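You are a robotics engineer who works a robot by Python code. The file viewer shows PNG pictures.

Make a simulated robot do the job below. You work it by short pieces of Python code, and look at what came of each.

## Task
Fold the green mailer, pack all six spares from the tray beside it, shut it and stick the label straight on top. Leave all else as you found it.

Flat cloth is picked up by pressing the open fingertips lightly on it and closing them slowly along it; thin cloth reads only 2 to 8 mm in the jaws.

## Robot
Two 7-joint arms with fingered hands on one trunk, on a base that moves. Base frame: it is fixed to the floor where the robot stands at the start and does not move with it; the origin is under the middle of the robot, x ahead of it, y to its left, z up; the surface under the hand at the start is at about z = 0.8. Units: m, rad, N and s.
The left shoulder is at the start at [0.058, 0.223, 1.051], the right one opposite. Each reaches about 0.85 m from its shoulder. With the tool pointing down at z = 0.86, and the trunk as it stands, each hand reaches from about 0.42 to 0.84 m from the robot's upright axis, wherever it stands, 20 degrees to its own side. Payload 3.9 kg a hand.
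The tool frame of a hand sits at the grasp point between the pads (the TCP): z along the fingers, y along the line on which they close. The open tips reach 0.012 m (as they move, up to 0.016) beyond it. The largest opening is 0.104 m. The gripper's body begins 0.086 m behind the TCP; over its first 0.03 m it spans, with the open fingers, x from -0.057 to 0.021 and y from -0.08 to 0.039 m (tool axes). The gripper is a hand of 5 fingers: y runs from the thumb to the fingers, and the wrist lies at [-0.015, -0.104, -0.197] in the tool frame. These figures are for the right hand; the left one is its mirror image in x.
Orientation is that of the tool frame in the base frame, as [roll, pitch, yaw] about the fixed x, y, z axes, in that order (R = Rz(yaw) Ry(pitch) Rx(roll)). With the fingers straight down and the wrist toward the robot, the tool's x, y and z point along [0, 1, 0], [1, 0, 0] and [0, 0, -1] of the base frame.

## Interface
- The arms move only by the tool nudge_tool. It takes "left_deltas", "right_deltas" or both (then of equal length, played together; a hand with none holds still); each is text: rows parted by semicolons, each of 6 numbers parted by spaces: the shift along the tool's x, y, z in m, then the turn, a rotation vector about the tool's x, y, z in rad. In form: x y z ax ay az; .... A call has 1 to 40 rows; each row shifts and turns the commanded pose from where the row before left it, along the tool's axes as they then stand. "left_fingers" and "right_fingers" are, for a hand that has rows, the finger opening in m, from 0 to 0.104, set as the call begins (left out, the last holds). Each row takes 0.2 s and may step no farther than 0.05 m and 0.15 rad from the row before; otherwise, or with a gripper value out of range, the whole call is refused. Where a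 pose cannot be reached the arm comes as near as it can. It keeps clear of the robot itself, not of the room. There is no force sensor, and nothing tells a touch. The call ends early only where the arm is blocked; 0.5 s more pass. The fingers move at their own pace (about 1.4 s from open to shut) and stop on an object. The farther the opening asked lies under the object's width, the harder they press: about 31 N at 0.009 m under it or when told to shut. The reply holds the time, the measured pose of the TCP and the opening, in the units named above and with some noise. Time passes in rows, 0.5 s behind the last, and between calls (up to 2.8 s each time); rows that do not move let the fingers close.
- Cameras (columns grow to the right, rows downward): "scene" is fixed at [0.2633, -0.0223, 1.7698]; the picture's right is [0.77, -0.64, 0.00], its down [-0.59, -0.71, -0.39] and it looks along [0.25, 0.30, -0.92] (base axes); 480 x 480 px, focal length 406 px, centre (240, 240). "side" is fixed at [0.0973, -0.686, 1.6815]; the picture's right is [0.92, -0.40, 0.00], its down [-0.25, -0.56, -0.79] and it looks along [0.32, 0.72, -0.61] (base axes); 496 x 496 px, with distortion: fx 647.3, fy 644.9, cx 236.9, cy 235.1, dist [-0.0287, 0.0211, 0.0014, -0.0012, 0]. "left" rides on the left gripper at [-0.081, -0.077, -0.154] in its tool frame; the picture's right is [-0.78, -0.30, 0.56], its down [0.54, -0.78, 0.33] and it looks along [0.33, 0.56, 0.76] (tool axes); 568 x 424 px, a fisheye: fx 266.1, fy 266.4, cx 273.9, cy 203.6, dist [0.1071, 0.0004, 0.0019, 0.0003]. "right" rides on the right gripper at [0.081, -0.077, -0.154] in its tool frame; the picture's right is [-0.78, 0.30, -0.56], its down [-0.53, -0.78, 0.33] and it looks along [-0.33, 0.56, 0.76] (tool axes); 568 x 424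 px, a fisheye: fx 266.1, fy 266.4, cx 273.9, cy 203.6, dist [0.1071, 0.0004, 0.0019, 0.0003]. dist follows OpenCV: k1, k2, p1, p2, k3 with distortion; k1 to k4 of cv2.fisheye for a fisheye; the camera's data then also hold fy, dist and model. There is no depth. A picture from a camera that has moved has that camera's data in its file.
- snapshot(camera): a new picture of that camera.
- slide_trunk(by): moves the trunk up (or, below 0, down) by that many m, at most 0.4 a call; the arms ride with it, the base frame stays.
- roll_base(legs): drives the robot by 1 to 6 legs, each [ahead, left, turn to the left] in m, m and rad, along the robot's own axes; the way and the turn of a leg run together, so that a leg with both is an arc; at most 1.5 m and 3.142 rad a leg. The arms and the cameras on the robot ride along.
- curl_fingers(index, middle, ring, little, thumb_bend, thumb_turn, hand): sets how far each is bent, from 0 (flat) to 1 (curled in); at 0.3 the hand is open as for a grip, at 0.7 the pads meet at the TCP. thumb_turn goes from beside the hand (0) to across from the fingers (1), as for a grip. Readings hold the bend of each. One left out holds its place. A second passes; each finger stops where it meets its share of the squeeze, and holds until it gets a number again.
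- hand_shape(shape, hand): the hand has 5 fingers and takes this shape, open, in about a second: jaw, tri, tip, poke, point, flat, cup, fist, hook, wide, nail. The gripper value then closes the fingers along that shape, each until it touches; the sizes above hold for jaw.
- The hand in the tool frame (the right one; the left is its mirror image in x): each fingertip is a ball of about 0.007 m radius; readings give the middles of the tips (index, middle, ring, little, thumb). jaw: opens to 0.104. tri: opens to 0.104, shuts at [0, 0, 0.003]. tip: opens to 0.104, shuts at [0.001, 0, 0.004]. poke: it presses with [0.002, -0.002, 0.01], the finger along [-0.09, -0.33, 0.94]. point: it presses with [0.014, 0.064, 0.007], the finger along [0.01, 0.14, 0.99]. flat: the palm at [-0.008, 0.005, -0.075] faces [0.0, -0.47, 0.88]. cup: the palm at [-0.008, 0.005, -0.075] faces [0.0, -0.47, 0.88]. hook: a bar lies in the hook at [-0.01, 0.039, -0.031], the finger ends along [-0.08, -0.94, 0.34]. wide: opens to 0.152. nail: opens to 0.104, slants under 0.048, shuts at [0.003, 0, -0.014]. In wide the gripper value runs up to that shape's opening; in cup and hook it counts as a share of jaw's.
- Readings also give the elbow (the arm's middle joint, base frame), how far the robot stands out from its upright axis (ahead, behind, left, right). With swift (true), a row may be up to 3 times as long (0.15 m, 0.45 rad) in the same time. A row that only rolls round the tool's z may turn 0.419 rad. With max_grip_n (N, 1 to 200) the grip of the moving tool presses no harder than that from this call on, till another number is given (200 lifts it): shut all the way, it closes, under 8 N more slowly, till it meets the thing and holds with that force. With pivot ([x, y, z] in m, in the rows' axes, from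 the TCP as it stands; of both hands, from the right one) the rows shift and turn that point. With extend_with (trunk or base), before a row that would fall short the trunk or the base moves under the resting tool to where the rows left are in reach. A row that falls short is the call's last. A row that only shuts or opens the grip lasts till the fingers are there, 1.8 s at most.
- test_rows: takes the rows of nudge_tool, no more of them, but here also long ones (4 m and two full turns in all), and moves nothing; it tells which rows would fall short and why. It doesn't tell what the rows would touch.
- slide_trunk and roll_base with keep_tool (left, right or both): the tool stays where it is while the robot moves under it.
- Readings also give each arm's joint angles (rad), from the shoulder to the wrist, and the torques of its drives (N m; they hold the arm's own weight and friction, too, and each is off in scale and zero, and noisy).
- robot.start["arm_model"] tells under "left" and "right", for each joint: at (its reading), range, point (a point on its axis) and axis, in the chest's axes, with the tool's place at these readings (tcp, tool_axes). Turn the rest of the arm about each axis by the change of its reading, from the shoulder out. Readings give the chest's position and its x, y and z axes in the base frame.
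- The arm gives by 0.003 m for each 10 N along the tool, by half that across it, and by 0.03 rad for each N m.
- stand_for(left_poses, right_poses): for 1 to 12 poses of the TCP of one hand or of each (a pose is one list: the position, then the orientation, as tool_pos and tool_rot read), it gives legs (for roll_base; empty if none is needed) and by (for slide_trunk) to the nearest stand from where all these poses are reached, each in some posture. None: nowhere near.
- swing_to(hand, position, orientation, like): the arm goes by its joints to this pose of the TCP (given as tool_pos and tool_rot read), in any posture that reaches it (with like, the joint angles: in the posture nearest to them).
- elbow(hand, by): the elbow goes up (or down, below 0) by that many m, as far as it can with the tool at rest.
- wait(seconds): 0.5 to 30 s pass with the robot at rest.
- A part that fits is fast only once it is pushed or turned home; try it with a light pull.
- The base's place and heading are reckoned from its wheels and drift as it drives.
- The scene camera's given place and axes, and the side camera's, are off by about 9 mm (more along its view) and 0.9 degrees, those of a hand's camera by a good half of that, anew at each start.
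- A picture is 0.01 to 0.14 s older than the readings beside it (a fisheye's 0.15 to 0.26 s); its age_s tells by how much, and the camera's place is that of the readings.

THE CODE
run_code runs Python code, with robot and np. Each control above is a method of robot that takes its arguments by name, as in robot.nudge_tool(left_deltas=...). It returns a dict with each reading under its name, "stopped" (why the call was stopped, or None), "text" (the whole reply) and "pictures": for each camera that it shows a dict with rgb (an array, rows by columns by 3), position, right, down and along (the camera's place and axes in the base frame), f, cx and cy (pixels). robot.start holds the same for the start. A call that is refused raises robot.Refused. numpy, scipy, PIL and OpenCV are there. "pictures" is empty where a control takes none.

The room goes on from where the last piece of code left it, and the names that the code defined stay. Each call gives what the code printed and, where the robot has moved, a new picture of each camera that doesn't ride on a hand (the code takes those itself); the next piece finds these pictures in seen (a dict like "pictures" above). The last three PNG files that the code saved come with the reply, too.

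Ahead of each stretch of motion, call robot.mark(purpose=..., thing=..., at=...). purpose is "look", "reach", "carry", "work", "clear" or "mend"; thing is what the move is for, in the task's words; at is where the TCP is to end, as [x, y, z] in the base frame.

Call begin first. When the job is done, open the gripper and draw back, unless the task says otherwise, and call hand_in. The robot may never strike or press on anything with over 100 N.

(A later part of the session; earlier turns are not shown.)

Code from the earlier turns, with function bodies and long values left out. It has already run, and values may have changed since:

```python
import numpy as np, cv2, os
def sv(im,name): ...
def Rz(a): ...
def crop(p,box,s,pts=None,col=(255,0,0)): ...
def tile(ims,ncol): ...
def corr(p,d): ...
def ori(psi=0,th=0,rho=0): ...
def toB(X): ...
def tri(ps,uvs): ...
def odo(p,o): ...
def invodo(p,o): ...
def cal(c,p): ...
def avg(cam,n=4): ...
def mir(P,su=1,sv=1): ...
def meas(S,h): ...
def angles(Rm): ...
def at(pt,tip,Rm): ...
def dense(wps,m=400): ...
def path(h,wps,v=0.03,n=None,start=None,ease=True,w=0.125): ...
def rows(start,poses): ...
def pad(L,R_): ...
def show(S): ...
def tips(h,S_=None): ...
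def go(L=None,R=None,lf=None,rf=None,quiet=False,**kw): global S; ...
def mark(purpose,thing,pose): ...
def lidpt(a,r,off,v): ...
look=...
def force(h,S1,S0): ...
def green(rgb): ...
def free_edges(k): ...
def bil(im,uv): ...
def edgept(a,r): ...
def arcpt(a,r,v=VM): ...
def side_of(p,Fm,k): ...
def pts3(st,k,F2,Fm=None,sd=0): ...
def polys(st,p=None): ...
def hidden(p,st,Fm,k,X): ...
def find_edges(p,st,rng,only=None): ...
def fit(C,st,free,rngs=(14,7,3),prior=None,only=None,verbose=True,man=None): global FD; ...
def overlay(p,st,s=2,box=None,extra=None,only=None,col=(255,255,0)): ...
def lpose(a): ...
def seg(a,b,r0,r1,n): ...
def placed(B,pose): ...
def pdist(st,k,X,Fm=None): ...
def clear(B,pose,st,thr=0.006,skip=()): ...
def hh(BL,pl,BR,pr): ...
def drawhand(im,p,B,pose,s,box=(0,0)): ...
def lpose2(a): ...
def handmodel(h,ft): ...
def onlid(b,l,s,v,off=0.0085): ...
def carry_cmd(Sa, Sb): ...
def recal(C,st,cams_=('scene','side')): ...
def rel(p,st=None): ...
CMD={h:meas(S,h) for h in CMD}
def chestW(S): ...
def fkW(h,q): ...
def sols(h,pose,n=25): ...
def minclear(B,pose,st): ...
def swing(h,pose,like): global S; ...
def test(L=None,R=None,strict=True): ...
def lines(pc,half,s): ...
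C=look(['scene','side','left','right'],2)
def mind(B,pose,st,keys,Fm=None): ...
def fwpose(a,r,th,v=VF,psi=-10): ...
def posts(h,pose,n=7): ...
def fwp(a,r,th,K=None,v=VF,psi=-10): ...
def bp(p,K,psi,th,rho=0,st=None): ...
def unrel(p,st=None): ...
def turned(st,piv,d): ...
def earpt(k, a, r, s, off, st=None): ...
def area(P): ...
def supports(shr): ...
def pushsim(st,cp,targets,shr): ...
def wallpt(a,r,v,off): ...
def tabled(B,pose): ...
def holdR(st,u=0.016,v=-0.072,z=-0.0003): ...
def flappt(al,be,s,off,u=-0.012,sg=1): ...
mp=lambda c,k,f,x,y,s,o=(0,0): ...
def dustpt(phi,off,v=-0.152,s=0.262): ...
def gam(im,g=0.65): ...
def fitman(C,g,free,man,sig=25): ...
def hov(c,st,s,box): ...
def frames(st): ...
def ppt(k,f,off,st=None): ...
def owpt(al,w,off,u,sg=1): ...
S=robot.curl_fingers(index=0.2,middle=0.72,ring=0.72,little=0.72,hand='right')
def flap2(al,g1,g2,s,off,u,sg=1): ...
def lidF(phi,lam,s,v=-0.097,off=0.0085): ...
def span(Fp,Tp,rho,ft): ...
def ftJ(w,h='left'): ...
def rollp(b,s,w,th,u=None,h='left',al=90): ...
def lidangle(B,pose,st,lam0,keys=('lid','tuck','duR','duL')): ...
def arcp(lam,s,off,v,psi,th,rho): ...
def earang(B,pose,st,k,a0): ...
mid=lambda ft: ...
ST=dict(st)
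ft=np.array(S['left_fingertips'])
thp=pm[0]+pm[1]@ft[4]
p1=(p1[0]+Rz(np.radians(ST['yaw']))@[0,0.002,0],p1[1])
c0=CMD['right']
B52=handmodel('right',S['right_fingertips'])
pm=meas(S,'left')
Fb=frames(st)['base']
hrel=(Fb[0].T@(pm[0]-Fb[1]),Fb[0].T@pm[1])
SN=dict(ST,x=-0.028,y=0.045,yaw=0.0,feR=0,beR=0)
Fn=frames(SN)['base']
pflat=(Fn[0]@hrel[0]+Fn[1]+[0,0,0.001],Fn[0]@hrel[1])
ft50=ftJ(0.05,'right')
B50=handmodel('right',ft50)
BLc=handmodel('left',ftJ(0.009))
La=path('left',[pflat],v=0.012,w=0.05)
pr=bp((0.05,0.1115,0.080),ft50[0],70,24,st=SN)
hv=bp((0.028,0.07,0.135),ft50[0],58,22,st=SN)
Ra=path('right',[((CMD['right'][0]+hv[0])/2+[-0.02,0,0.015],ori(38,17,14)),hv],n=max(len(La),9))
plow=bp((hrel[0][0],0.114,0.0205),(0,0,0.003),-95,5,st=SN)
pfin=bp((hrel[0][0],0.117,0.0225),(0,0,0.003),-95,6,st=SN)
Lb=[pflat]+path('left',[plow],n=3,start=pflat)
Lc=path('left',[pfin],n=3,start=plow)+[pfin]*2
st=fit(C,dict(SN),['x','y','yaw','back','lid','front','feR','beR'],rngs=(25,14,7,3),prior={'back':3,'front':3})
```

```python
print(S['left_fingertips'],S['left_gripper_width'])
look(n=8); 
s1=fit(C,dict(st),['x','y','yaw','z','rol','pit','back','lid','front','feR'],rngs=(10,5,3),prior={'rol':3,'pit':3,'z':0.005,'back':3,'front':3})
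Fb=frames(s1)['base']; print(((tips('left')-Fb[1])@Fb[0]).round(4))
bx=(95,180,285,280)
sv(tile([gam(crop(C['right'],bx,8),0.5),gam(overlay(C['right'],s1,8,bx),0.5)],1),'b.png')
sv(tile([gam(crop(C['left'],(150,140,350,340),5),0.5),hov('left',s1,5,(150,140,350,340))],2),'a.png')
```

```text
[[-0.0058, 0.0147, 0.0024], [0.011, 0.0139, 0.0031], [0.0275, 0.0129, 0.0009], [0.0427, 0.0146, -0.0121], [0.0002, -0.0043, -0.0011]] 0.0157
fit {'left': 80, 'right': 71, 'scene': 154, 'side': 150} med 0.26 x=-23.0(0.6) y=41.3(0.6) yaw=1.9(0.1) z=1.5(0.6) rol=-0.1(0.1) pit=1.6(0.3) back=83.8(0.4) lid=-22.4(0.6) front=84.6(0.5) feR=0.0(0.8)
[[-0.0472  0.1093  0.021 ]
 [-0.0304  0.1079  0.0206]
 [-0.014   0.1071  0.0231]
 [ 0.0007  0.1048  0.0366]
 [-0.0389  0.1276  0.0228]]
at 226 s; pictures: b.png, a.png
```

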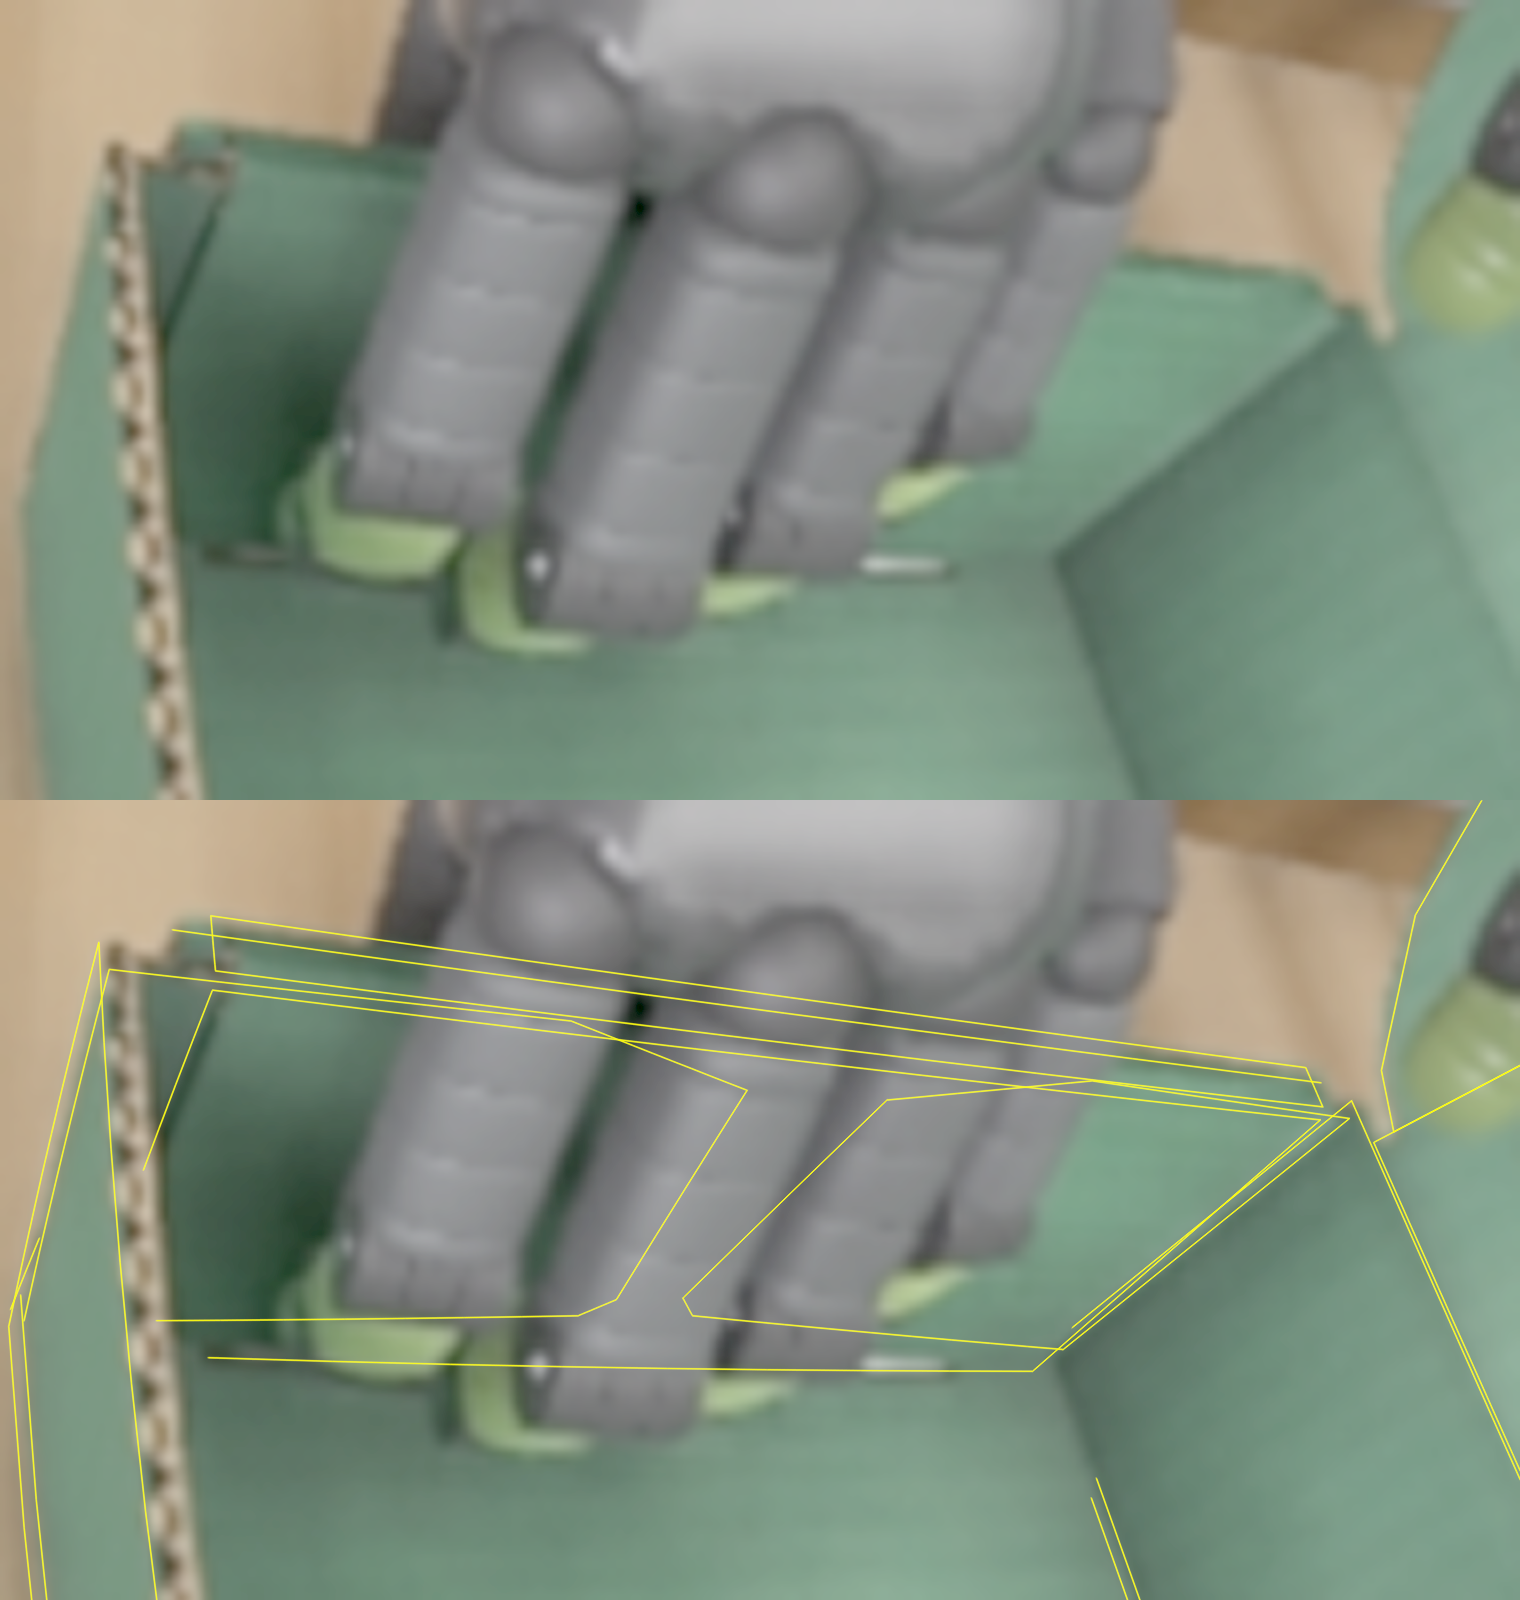

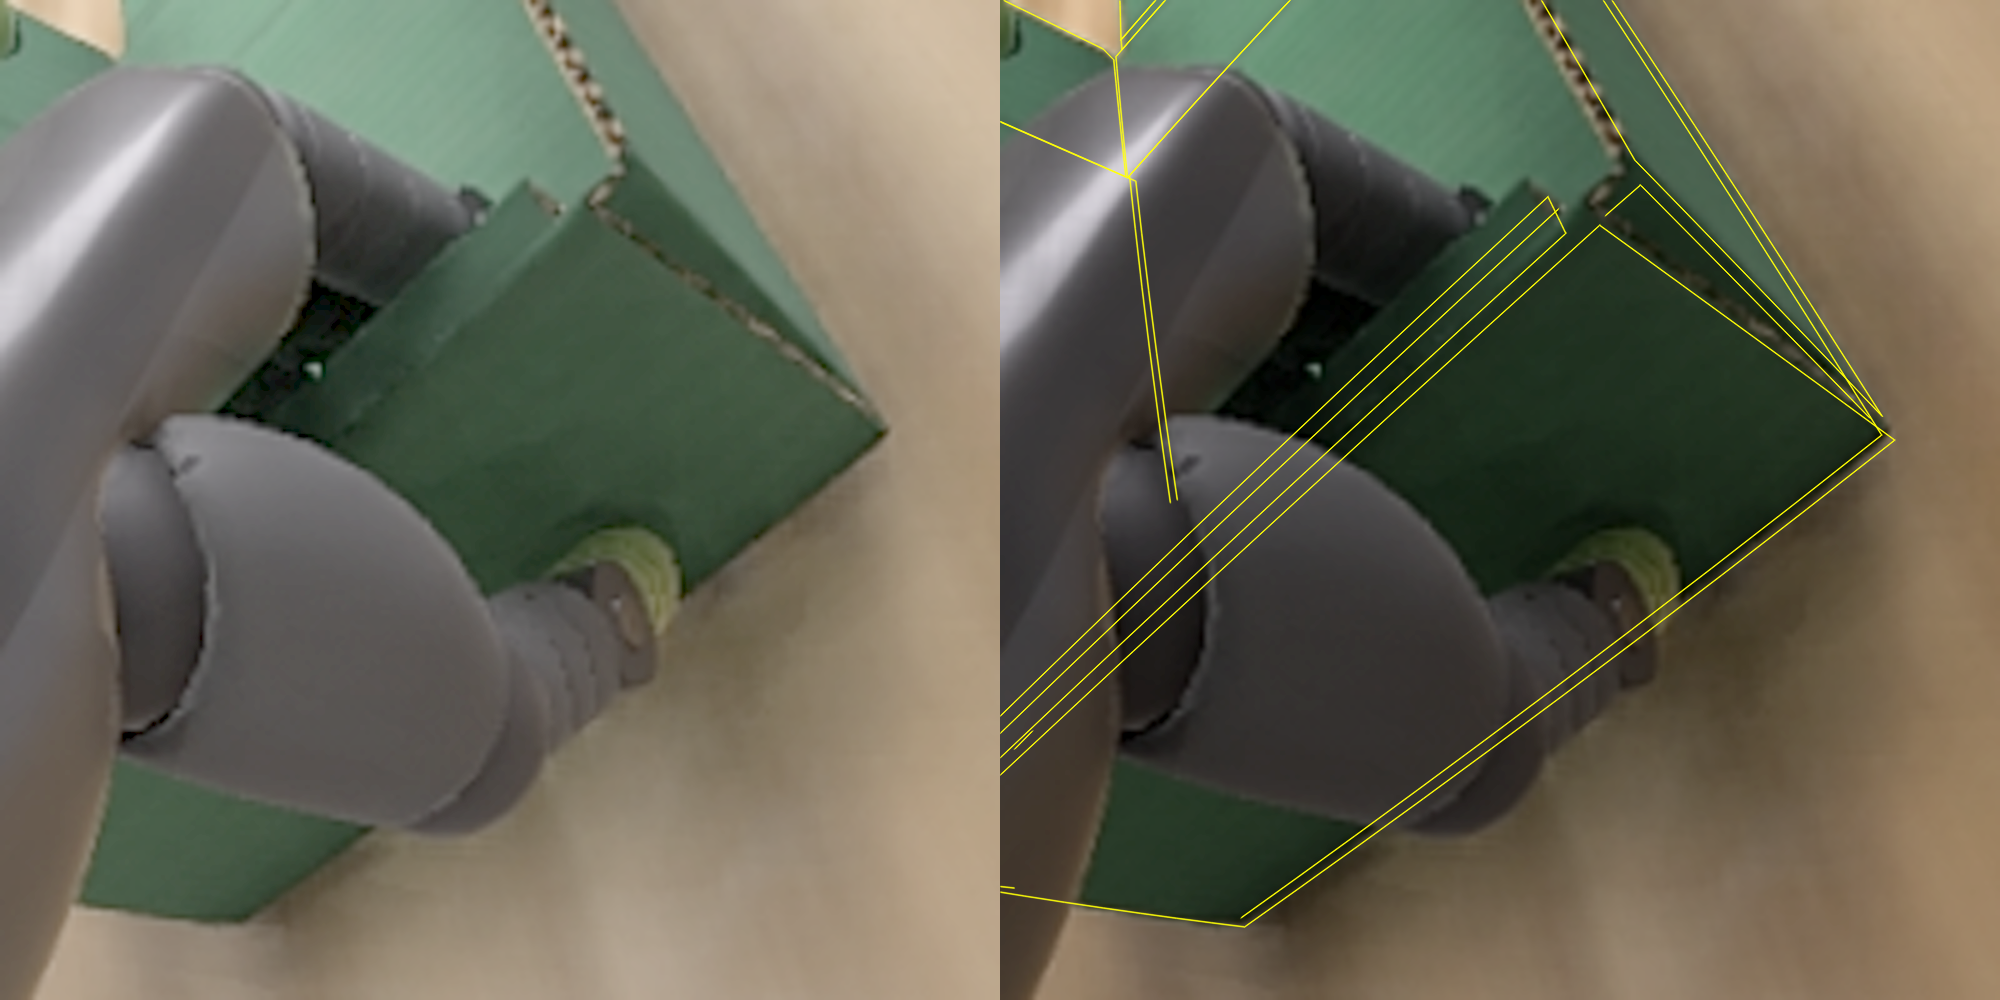

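```python
ST=dict(s1,z=-0.0012,pit=0,rol=0); print(np.round(FD['right']*1000,1),np.round(FD['left']*1000,1))
ftR=np.array(S['right_fingertips']); B50=handmodel('right',ftR); BLc=handmodel('left',S['left_fingertips'])
pl=(CMD['left'][0]+[0,0,-0.006],CMD['left'][1])
pa=bp((0.041,0.111,0.089),ftR[0],60,22); print(clear(B50,pa,ST,0.008),hh(BLc,pl,B50,pa))
Ra=path('right',[(pa[0]+[0,-0.004,0.02],pa[1]),pa],v=0.018); La=path('left',[pl],n=3)
test(L=La,R=Ra); mark('reach','green mailer',Ra[-1]); go(L=La,R=Ra)
look(n=5); st=fit(C,dict(ST),['x','y','yaw','back','lid','front'],rngs=(10,5,3),prior={'back':3,'front':3})
print(np.round(FD['right']*1000,1),unrel(tips('right'),st).round(4))
bx=(180,130,340,260); tp=unrel(tips('right')[0],st)
ex=[[rel((tp[0],tp[1],z),st) for z in(tp[2],0.075)],[rel((tp[0],v,0.075),st) for v in(0.1105,0.1198)]]
sv(tile([gam(crop(C['right'],bx,6),0.6),gam(overlay(corr(C['right'],FD['right']),st,6,bx,extra=ex),0.6)],2),'b.png'); sv(hov('left',st,2,None),'a.png')
```

```text
[-0.2 -0.1 -0.5 -0.  -0.  -0. ] [-0.4  0.2 -0.2  0.1 -0.5 -0.3]
[] (0.015, 'palm', 'index')
t 227.9 stopped None chest [-0.57   0.017  0.388] [-0.305, 0.086]
left [-0.0664  0.163   0.0219] [-95.3   6.1  -0.1] err mm [-1.1  0.7  2.4] mrad [-2.  1. -5.] w 0.0134 jaw [0.66, 0.67, 0.67, 0.67, 0.68, 1.0] 
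   q [0.92, 0.618, -0.981, 1.299, 1.723, -1.279, -1.265] tau [13.67, 3.91, 5.48, 2.6, 0.42, 0.13, 0.04] elb [-0.31  0.42  0.23]
right [0.0047 0.1245 0.0808] [61.6 21.6  0.3] err mm [0.2 1.1 0.7] mrad [-3.  7. -3.] w 0.0508 wide [0.5, 0.5, 0.5, 0.5, 0.51, 1.0] 
   q [1.606, 0.202, -2.14, 1.319, 0.281, 0.0, 1.456] tau [20.04, -0.25, 5.94, -1.31, -0.1, 0.24, -0.01] elb [-0.2  -0.25  0.38]
fit {'left': 58, 'right': 48, 'scene': 157, 'side': 157} med 0.29 x=-22.2(0.5) y=43.1(0.6) yaw=2.4(0.1) back=83.0(0.4) lid=-20.9(0.5) front=84.7(0.4)
[-0.1 -0.5 -0.7  0.6  0.3 -0.2] [[0.0416 0.11   0.0895]
 [0.0564 0.1012 0.0895]
 [0.0703 0.0935 0.0932]
 [0.0823 0.0836 0.1054]
 [0.0146 0.0538 0.0652]]
at 228 s; pictures: scene, side, b.png, a.png
```

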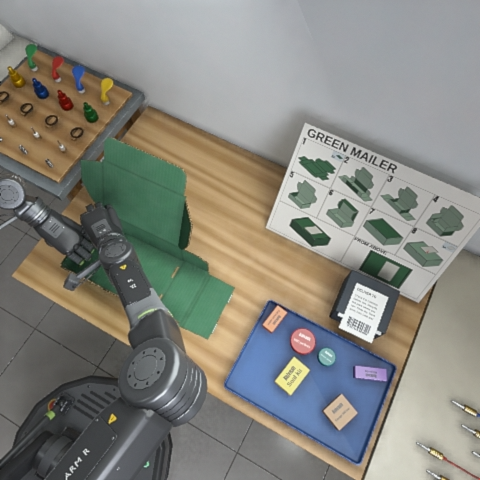

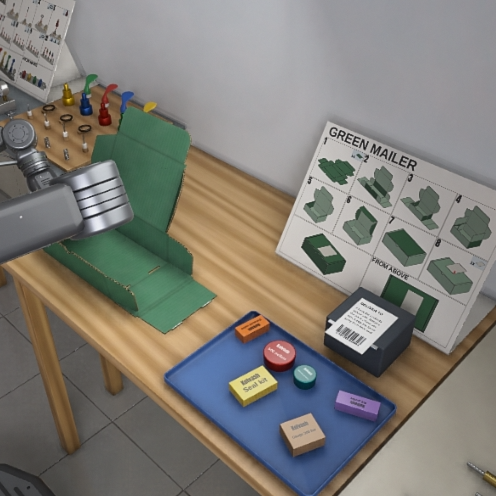

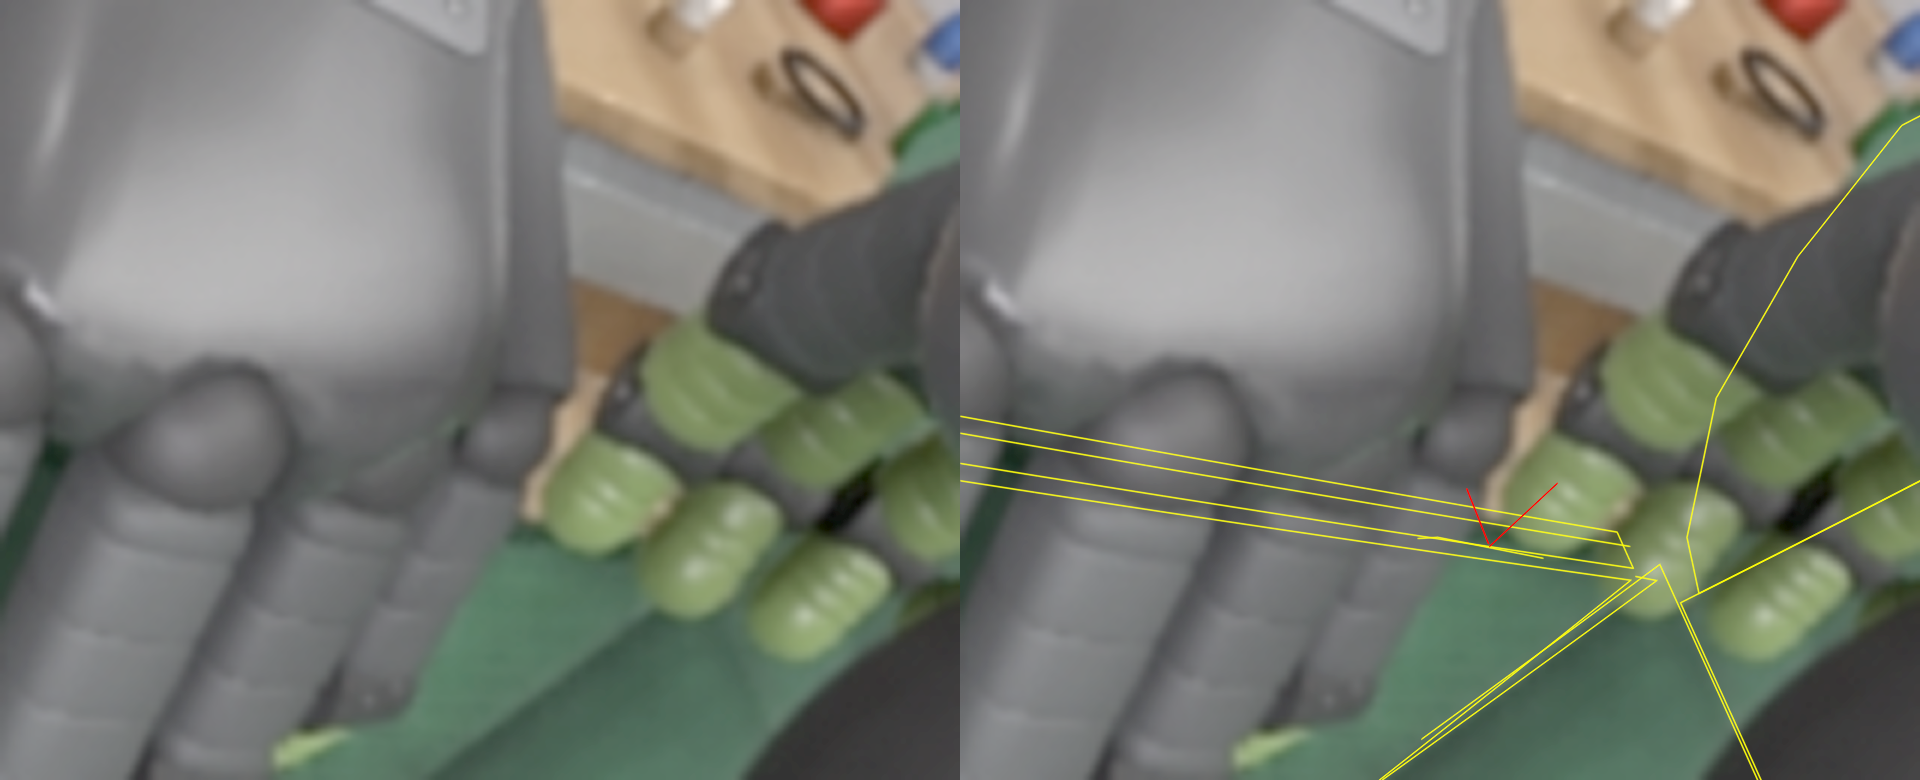

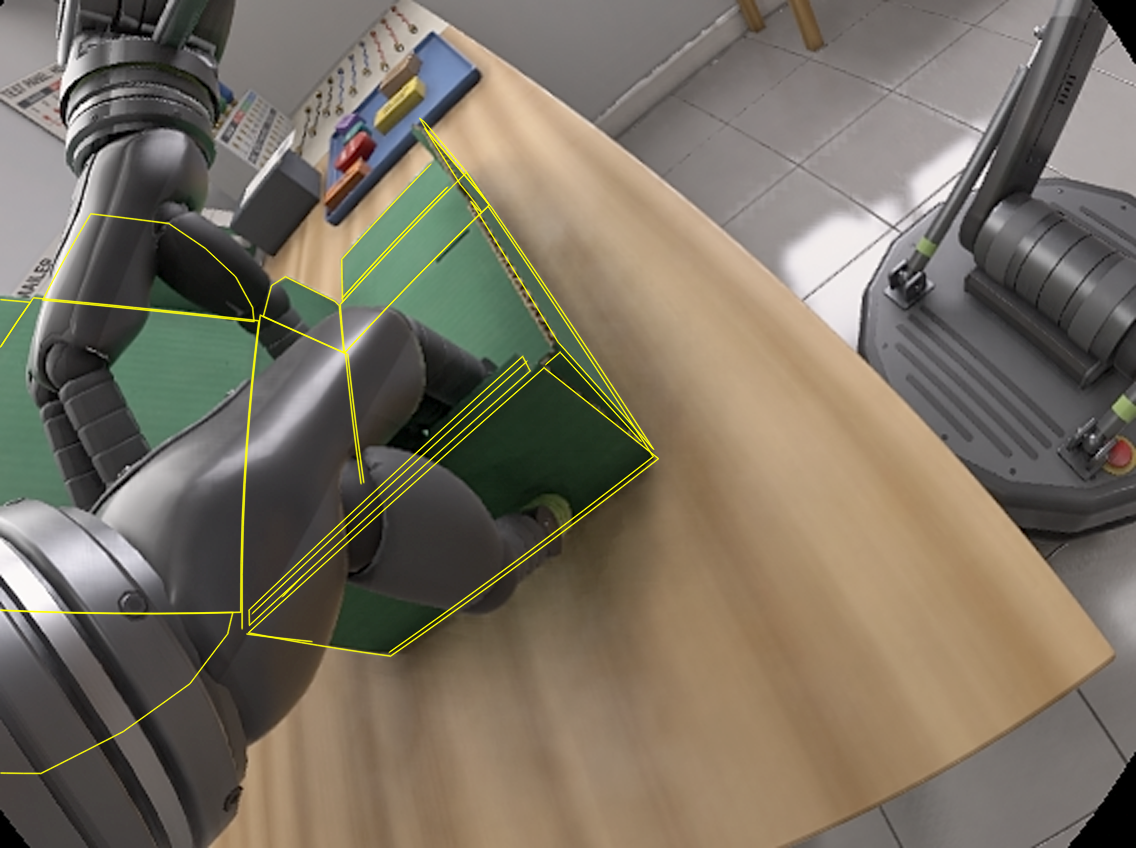

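```python
ST=dict(st); Cb=dict(C)
go(L=[CMD['left']],lf=0.0,max_grip_n=12,quiet=True); Sb=S
p1=bp((0.041,0.1118,0.082),ftR[0],60,22); p2=bp((0.041,0.1122,0.066),ftR[0],60,22)
p1=(p1[0]-[0.0002,0.001,0],p1[1]); p2=(p2[0]-[0.0002,0.001,0],p2[1])
Ra=path('right',[p1],n=2)+path('right',[p2],n=4,start=p1)+[p2]
test(R=Ra); mark('work','green mailer',p2); go(R=Ra)
print(force('right',S,Sb),force('left',S,Sb),S['right_fingertips'],S['left_fingertips'])
look(n=6); st=fit(C,dict(ST),['x','y','yaw','back','lid','front'],rngs=(10,5,3),prior={'back':3,'front':3})
print(unrel(tips('right'),st).round(4))
sv(tile([gam(crop(Cb['right'],(100,150,340,330),4),0.55),gam(crop(C['right'],(100,150,340,330),4),0.55)],2),'b.png')
sv(tile([gam(crop(Cb['left'],(200,140,350,270),6),0.5),gam(crop(C['left'],(200,140,350,270),6),0.5)],2),'a.png')
```

```text
t 230.6 stopped None chest [-0.573  0.016  0.389] [-0.305, 0.086]
left [-0.0666  0.1642  0.0223] [-95.    6.   -0.1] err mm [-1.3  1.9  2.8] mrad [ 0.  1. -1.] w 0.0132 jaw [0.67, 0.67, 0.68, 0.68, 0.67, 1.0] 
   q [0.92, 0.616, -0.981, 1.292, 1.721, -1.279, -1.267] tau [12.57, 1.97, 5.11, 3.9, 1.03, -0.1, 0.06] elb [-0.31  0.42  0.23]
right [0.0037 0.1279 0.0683] [62.8 23.5  0.1] err mm [-0.5  2.3 11.2] mrad [ 25. -10.   7.] w 0.055 wide [0.46, 0.5, 0.5, 0.5, 0.52, 1.0] 
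   q [1.532, 0.209, -2.08, 1.276, 0.246, 0.028, 1.407] tau [11.5, 1.3, -1.49, -1.32, -0.42, -1.33, -0.25] elb [-0.21 -0.26  0.36]
[  5.1   3.3 -19.6] [-2.5 -3.2  0.8] [[0.0073, 0.0384, 0.0045], [-0.0118, 0.0324, 0.0034], [-0.0276, 0.0342, 0.0001], [-0.043, 0.0365, -0.0122], [-0.0001, -0.0343, 0.0032]] [[-0.0063, 0.013, 0.0029], [0.0112, 0.0128, 0.0026], [0.0282, 0.0108, 0.0], [0.0436, 0.0125, -0.0121], [0.0019, -0.0069, 0.0001]]
fit {'left': 33, 'right': 21, 'scene': 116, 'side': 35} med 0.49 x=-21.6(0.5) y=52.3(0.8) yaw=3.9(0.1) back=81.9(0.6) lid=-21.5(0.9) front=86.5(0.4)
[[0.0432 0.1092 0.0795]
 [0.0565 0.0942 0.0781]
 [0.0702 0.0863 0.0818]
 [0.082  0.076  0.094 ]
 [0.0149 0.0478 0.0517]]
at 231 s; pictures: scene, side, b.png, a.png
```

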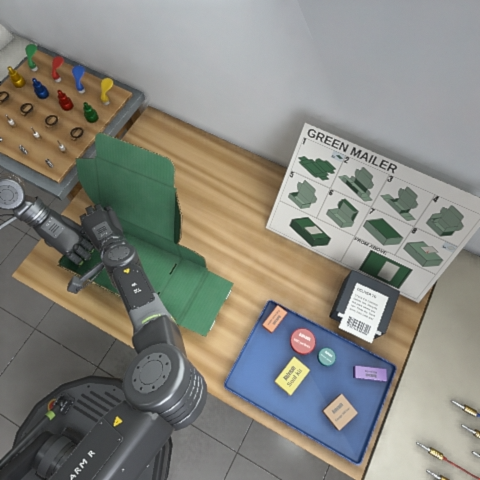

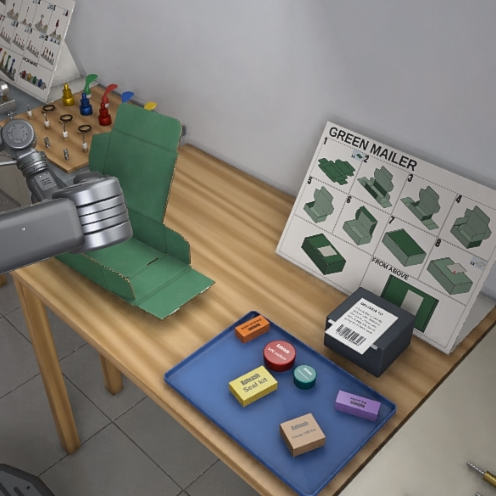

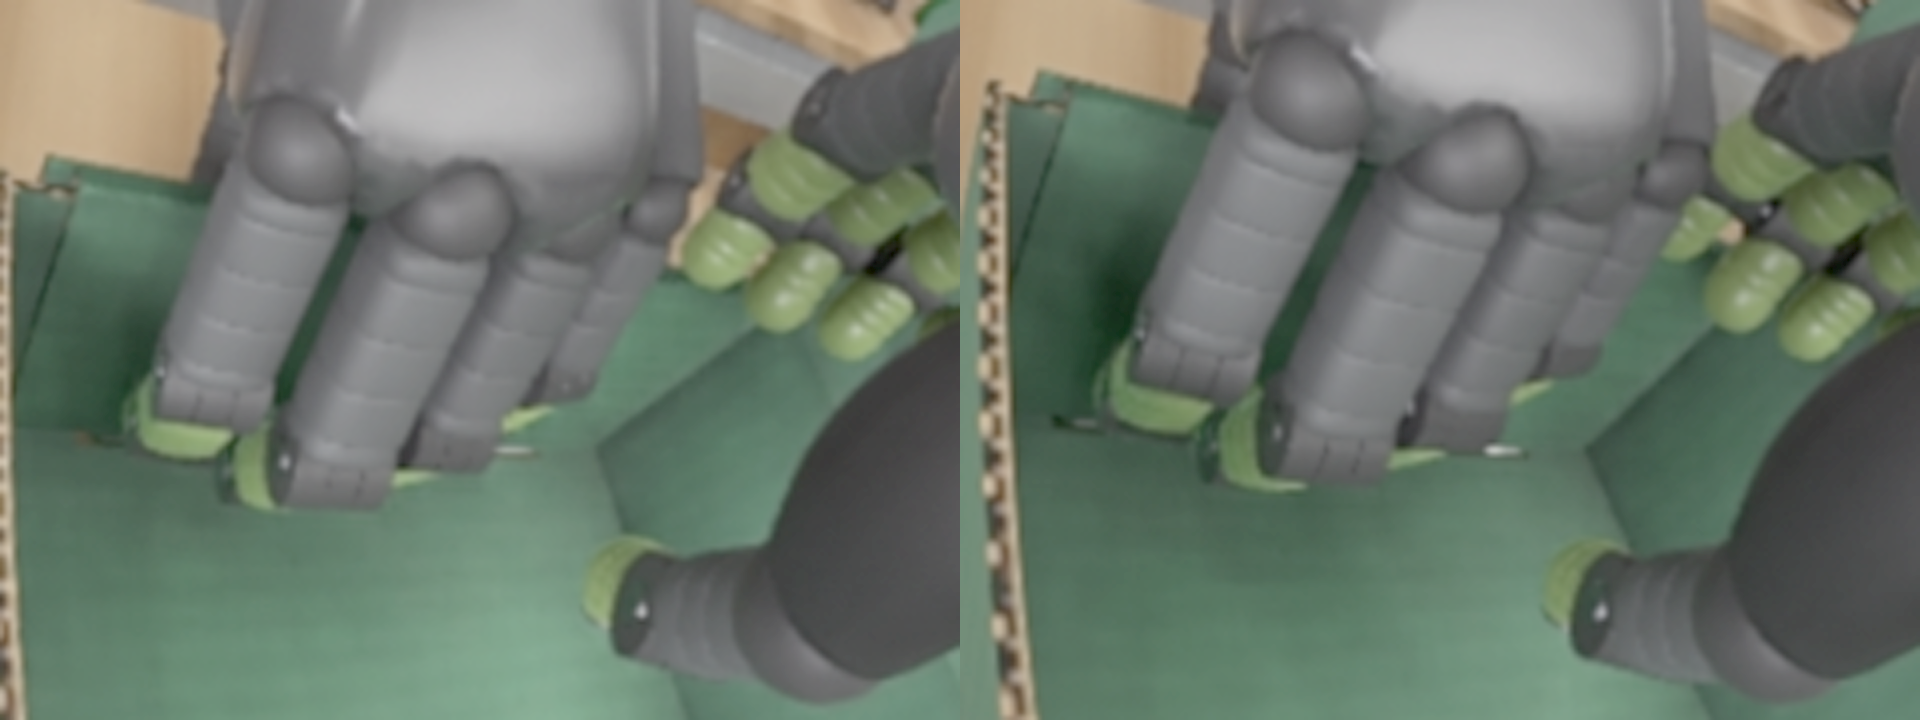

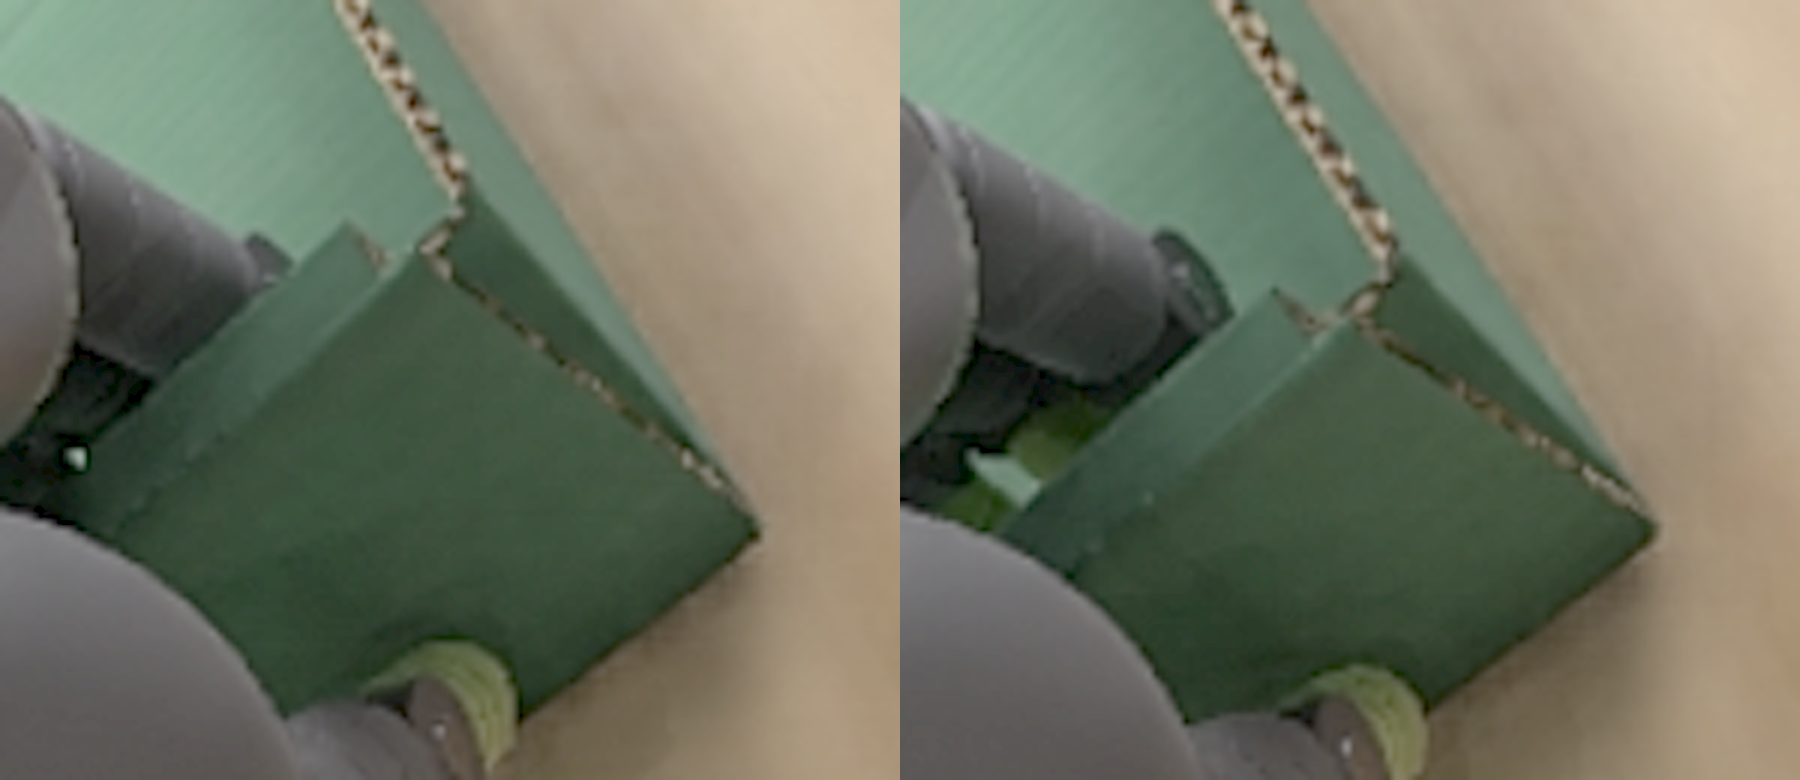

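```python
c0=CMD['right']; p3=(c0[0]+[0.0,-0.008,-0.001],c0[1])
go(R=path('right',[p3],n=3)+[p3]); print(force('right',S,Sb),S['right_fingertips'][0])
look(n=4); Cm=dict(C)
p4=(p3[0]+[0,0.002,0.028],c0[1]); mark('clear','green mailer',p4); go(R=path('right',[p4],n=3),quiet=True)
look(n=4); Cn=dict(C)
mark('work','green mailer',CMD['left']); go(L=[CMD['left']]*3,lf=0.026)
look(n=5); st=fit(C,dict(ST),['x','y','yaw','back','lid','front'],rngs=(14,7,3),prior={'back':3,'front':3})
sv(tile([gam(crop(c['right'],(100,150,340,330),4),0.55) for c in(Cm,Cn,C)],2),'b.png')
sv(tile([gam(crop(c['left'],(200,140,350,270),5),0.5) for c in(Cm,Cn,C)],3),'a.png')
```

```text
t 232.0 stopped None chest [-0.572  0.016  0.389] [-0.305, 0.086]
left [-0.0671  0.1621  0.0214] [-95.1   6.   -0.1] err mm [-1.8 -0.2  1.9] mrad [ 0.  2. -3.] w 0.0124 jaw [0.65, 0.66, 0.67, 0.68, 0.67, 1.0] 
   q [0.92, 0.614, -0.983, 1.292, 1.721, -1.279, -1.267] tau [13.21, 3.62, 5.38, 3.3, 0.76, -0.4, 0.08] elb [-0.31  0.41  0.22]
right [0.0049 0.1225 0.0691] [62.6 23.6  0.3] err mm [ 0.7  4.9 13. ] mrad [ 27. -10.   5.] w 0.0539 wide [0.47, 0.5, 0.5, 0.5, 0.51, 1.0] 
   q [1.529, 0.232, -2.072, 1.292, 0.241, 0.026, 1.398] tau [9.93, 2.35, -3.15, -1.19, -0.45, -1.16, -0.3] elb [-0.21 -0.26  0.36]
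[  2.3  -0.3 -20.5] [0.0062, 0.0355, 0.0033]
t 234.7 stopped None chest [-0.57   0.016  0.388] [-0.305, 0.086]
left [-0.0656  0.1625  0.0191] [-95.1   6.1  -0.2] err mm [-0.3  0.2 -0.4] mrad [-2.  4. -3.] w 0.026 jaw [0.6, 0.6, 0.6, 0.6, 0.6, 1.0] 
   q [0.918, 0.618, -0.981, 1.297, 1.721, -1.278, -1.265] tau [14.64, 3.34, 6.28, 3.45, 0.8, 0.23, 0.01] elb [-0.32  0.42  0.22]
right [0.003  0.1201 0.0852] [62.4 21.7  0.2] err mm [-1.2  0.5  1.1] mrad [-3.  6.  1.] w 0.0508 wide [0.5, 0.5, 0.5, 0.5, 0.51, 1.0] 
   q [1.62, 0.215, -2.145, 1.333, 0.291, 0.014, 1.445] tau [20.14, -0.05, 5.73, -1.31, -0.03, 0.25, 0.0] elb [-0.21 -0.26  0.39]
fit {'left': 71, 'right': 51, 'scene': 157, 'side': 159} med 0.28 x=-23.7(0.5) y=44.8(0.5) yaw=2.0(0.1) back=83.4(0.4) lid=-21.1(0.5) front=84.9(0.4)
at 235 s; pictures: scene, side, b.png
```

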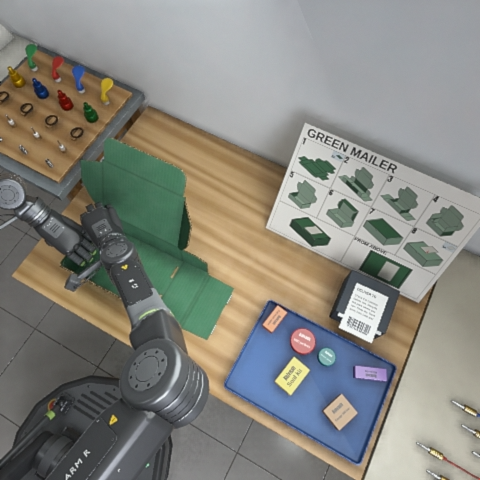

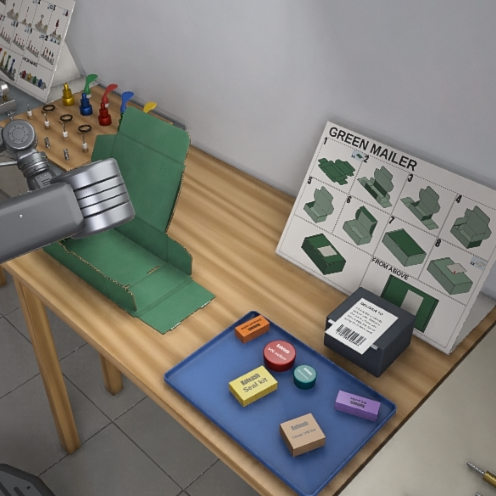

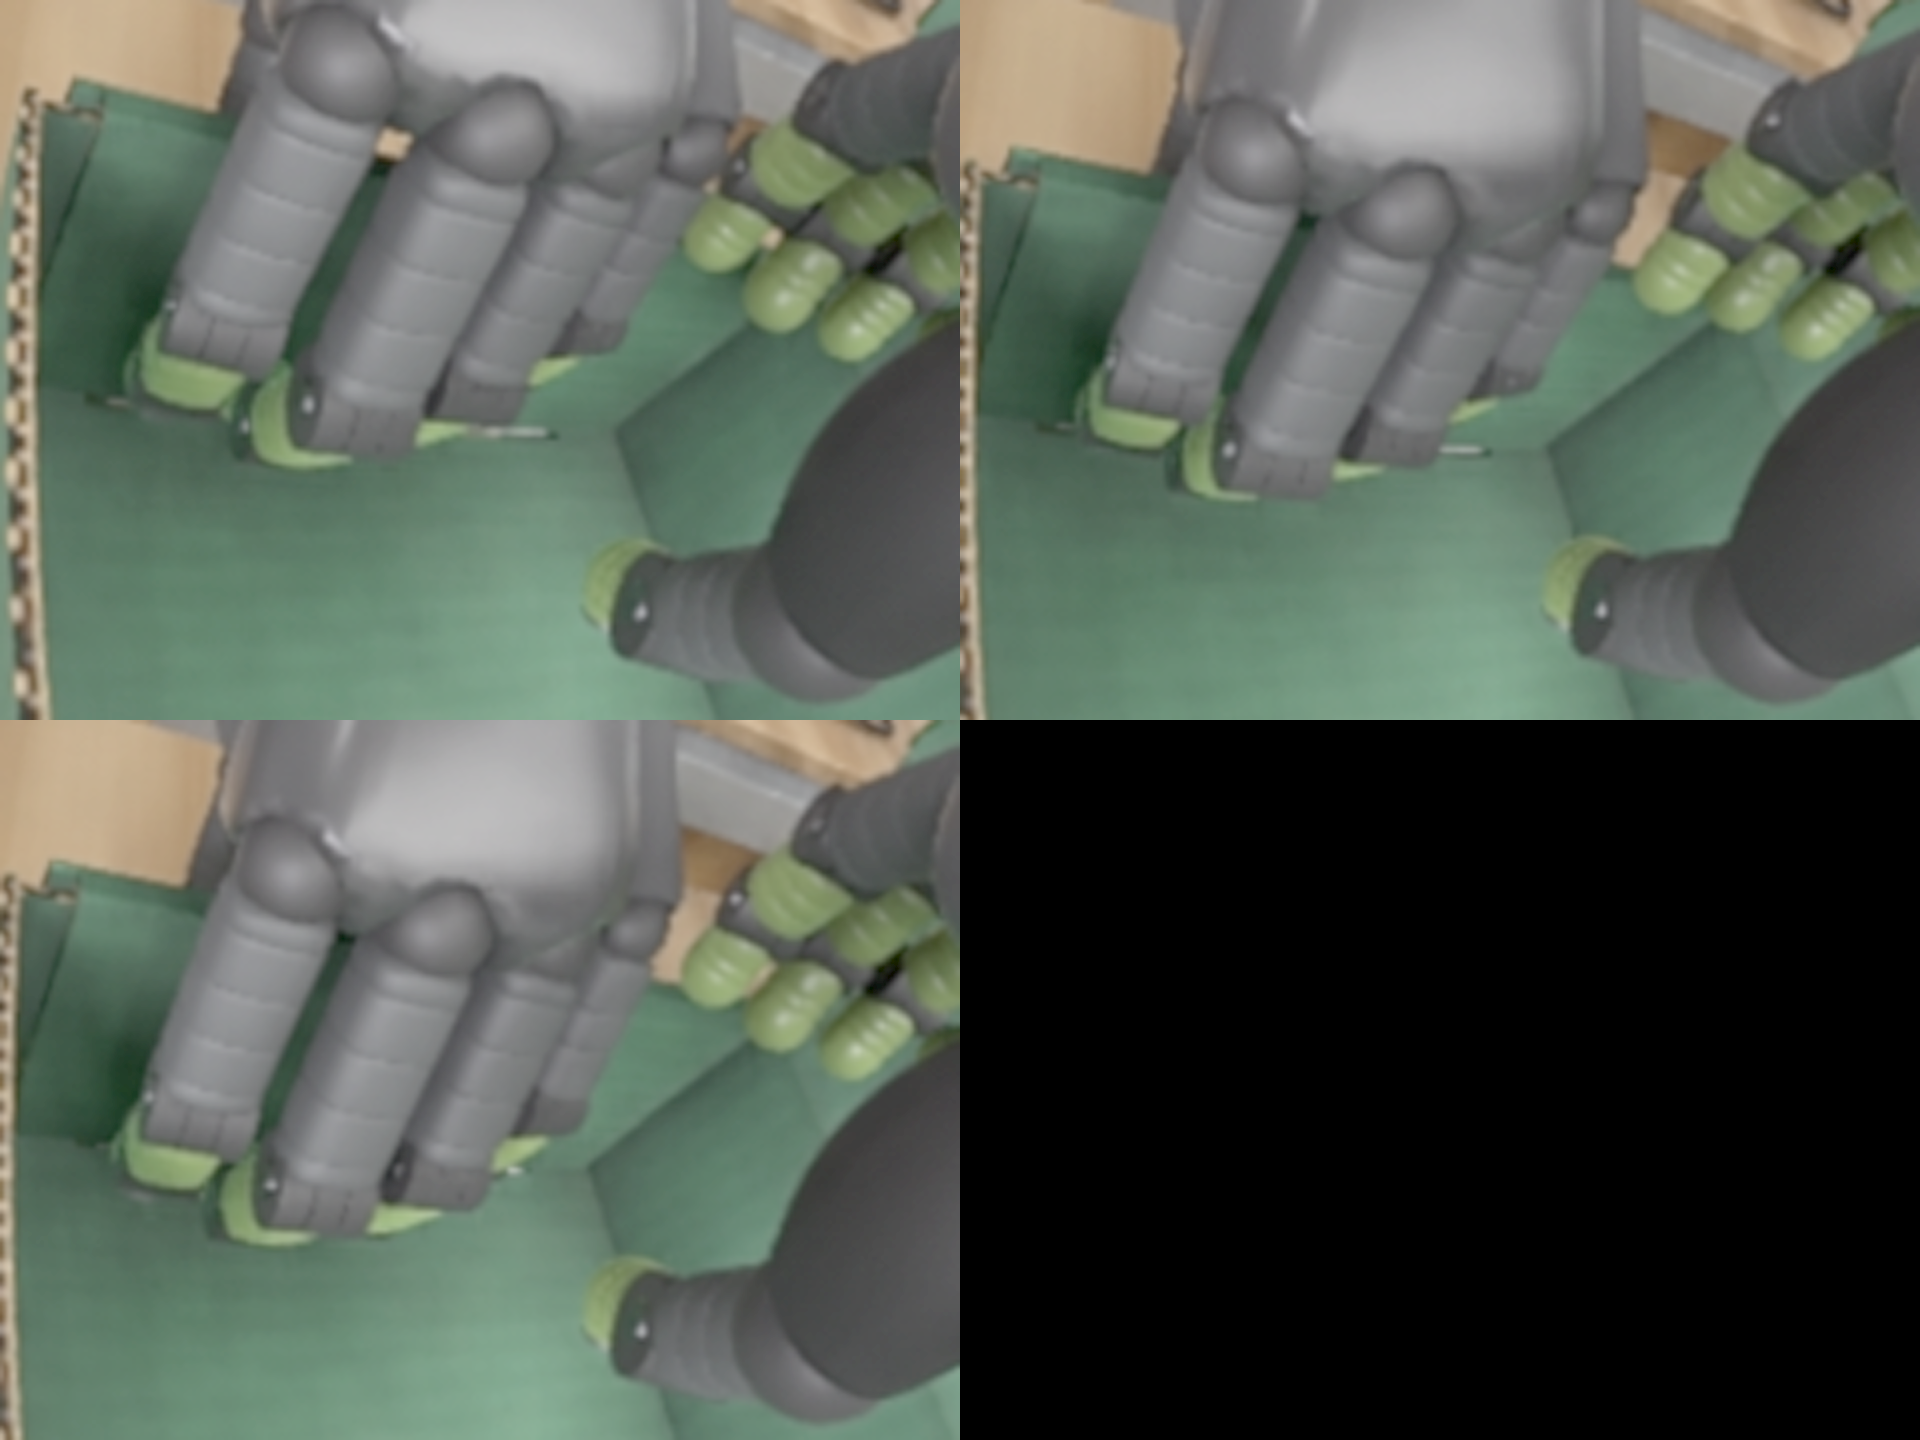

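```python
sv(tile([gam(crop(c['left'],(200,140,350,270),4),0.5) for c in(Cb,Cm,Cn,C)],2),'a.png')
sv(tile([gam(crop(c['right'],bx,10),0.55) for c,bx in((Cb,(190,240,270,290)),(Cm,(190,235,270,285)),(Cn,(190,240,270,290)),(C,(190,240,270,290)))],2),'b.png')
sv(tile([gam(crop(c['right'],bx,10),0.55) for c,bx in((Cb,(90,175,170,225)),(Cm,(95,160,175,210)),(Cn,(90,175,170,225)),(C,(90,175,170,225)))],2),'c.png')
print(unrel(tips('left'),st).round(4))
```

```text
[[-0.0463  0.1001  0.0173]
 [-0.0291  0.0973  0.0169]
 [-0.013   0.0948  0.0209]
 [ 0.0023  0.0932  0.033 ]
 [-0.0356  0.1391  0.0143]]
at 235 s; pictures: a.png, b.png, c.png
```

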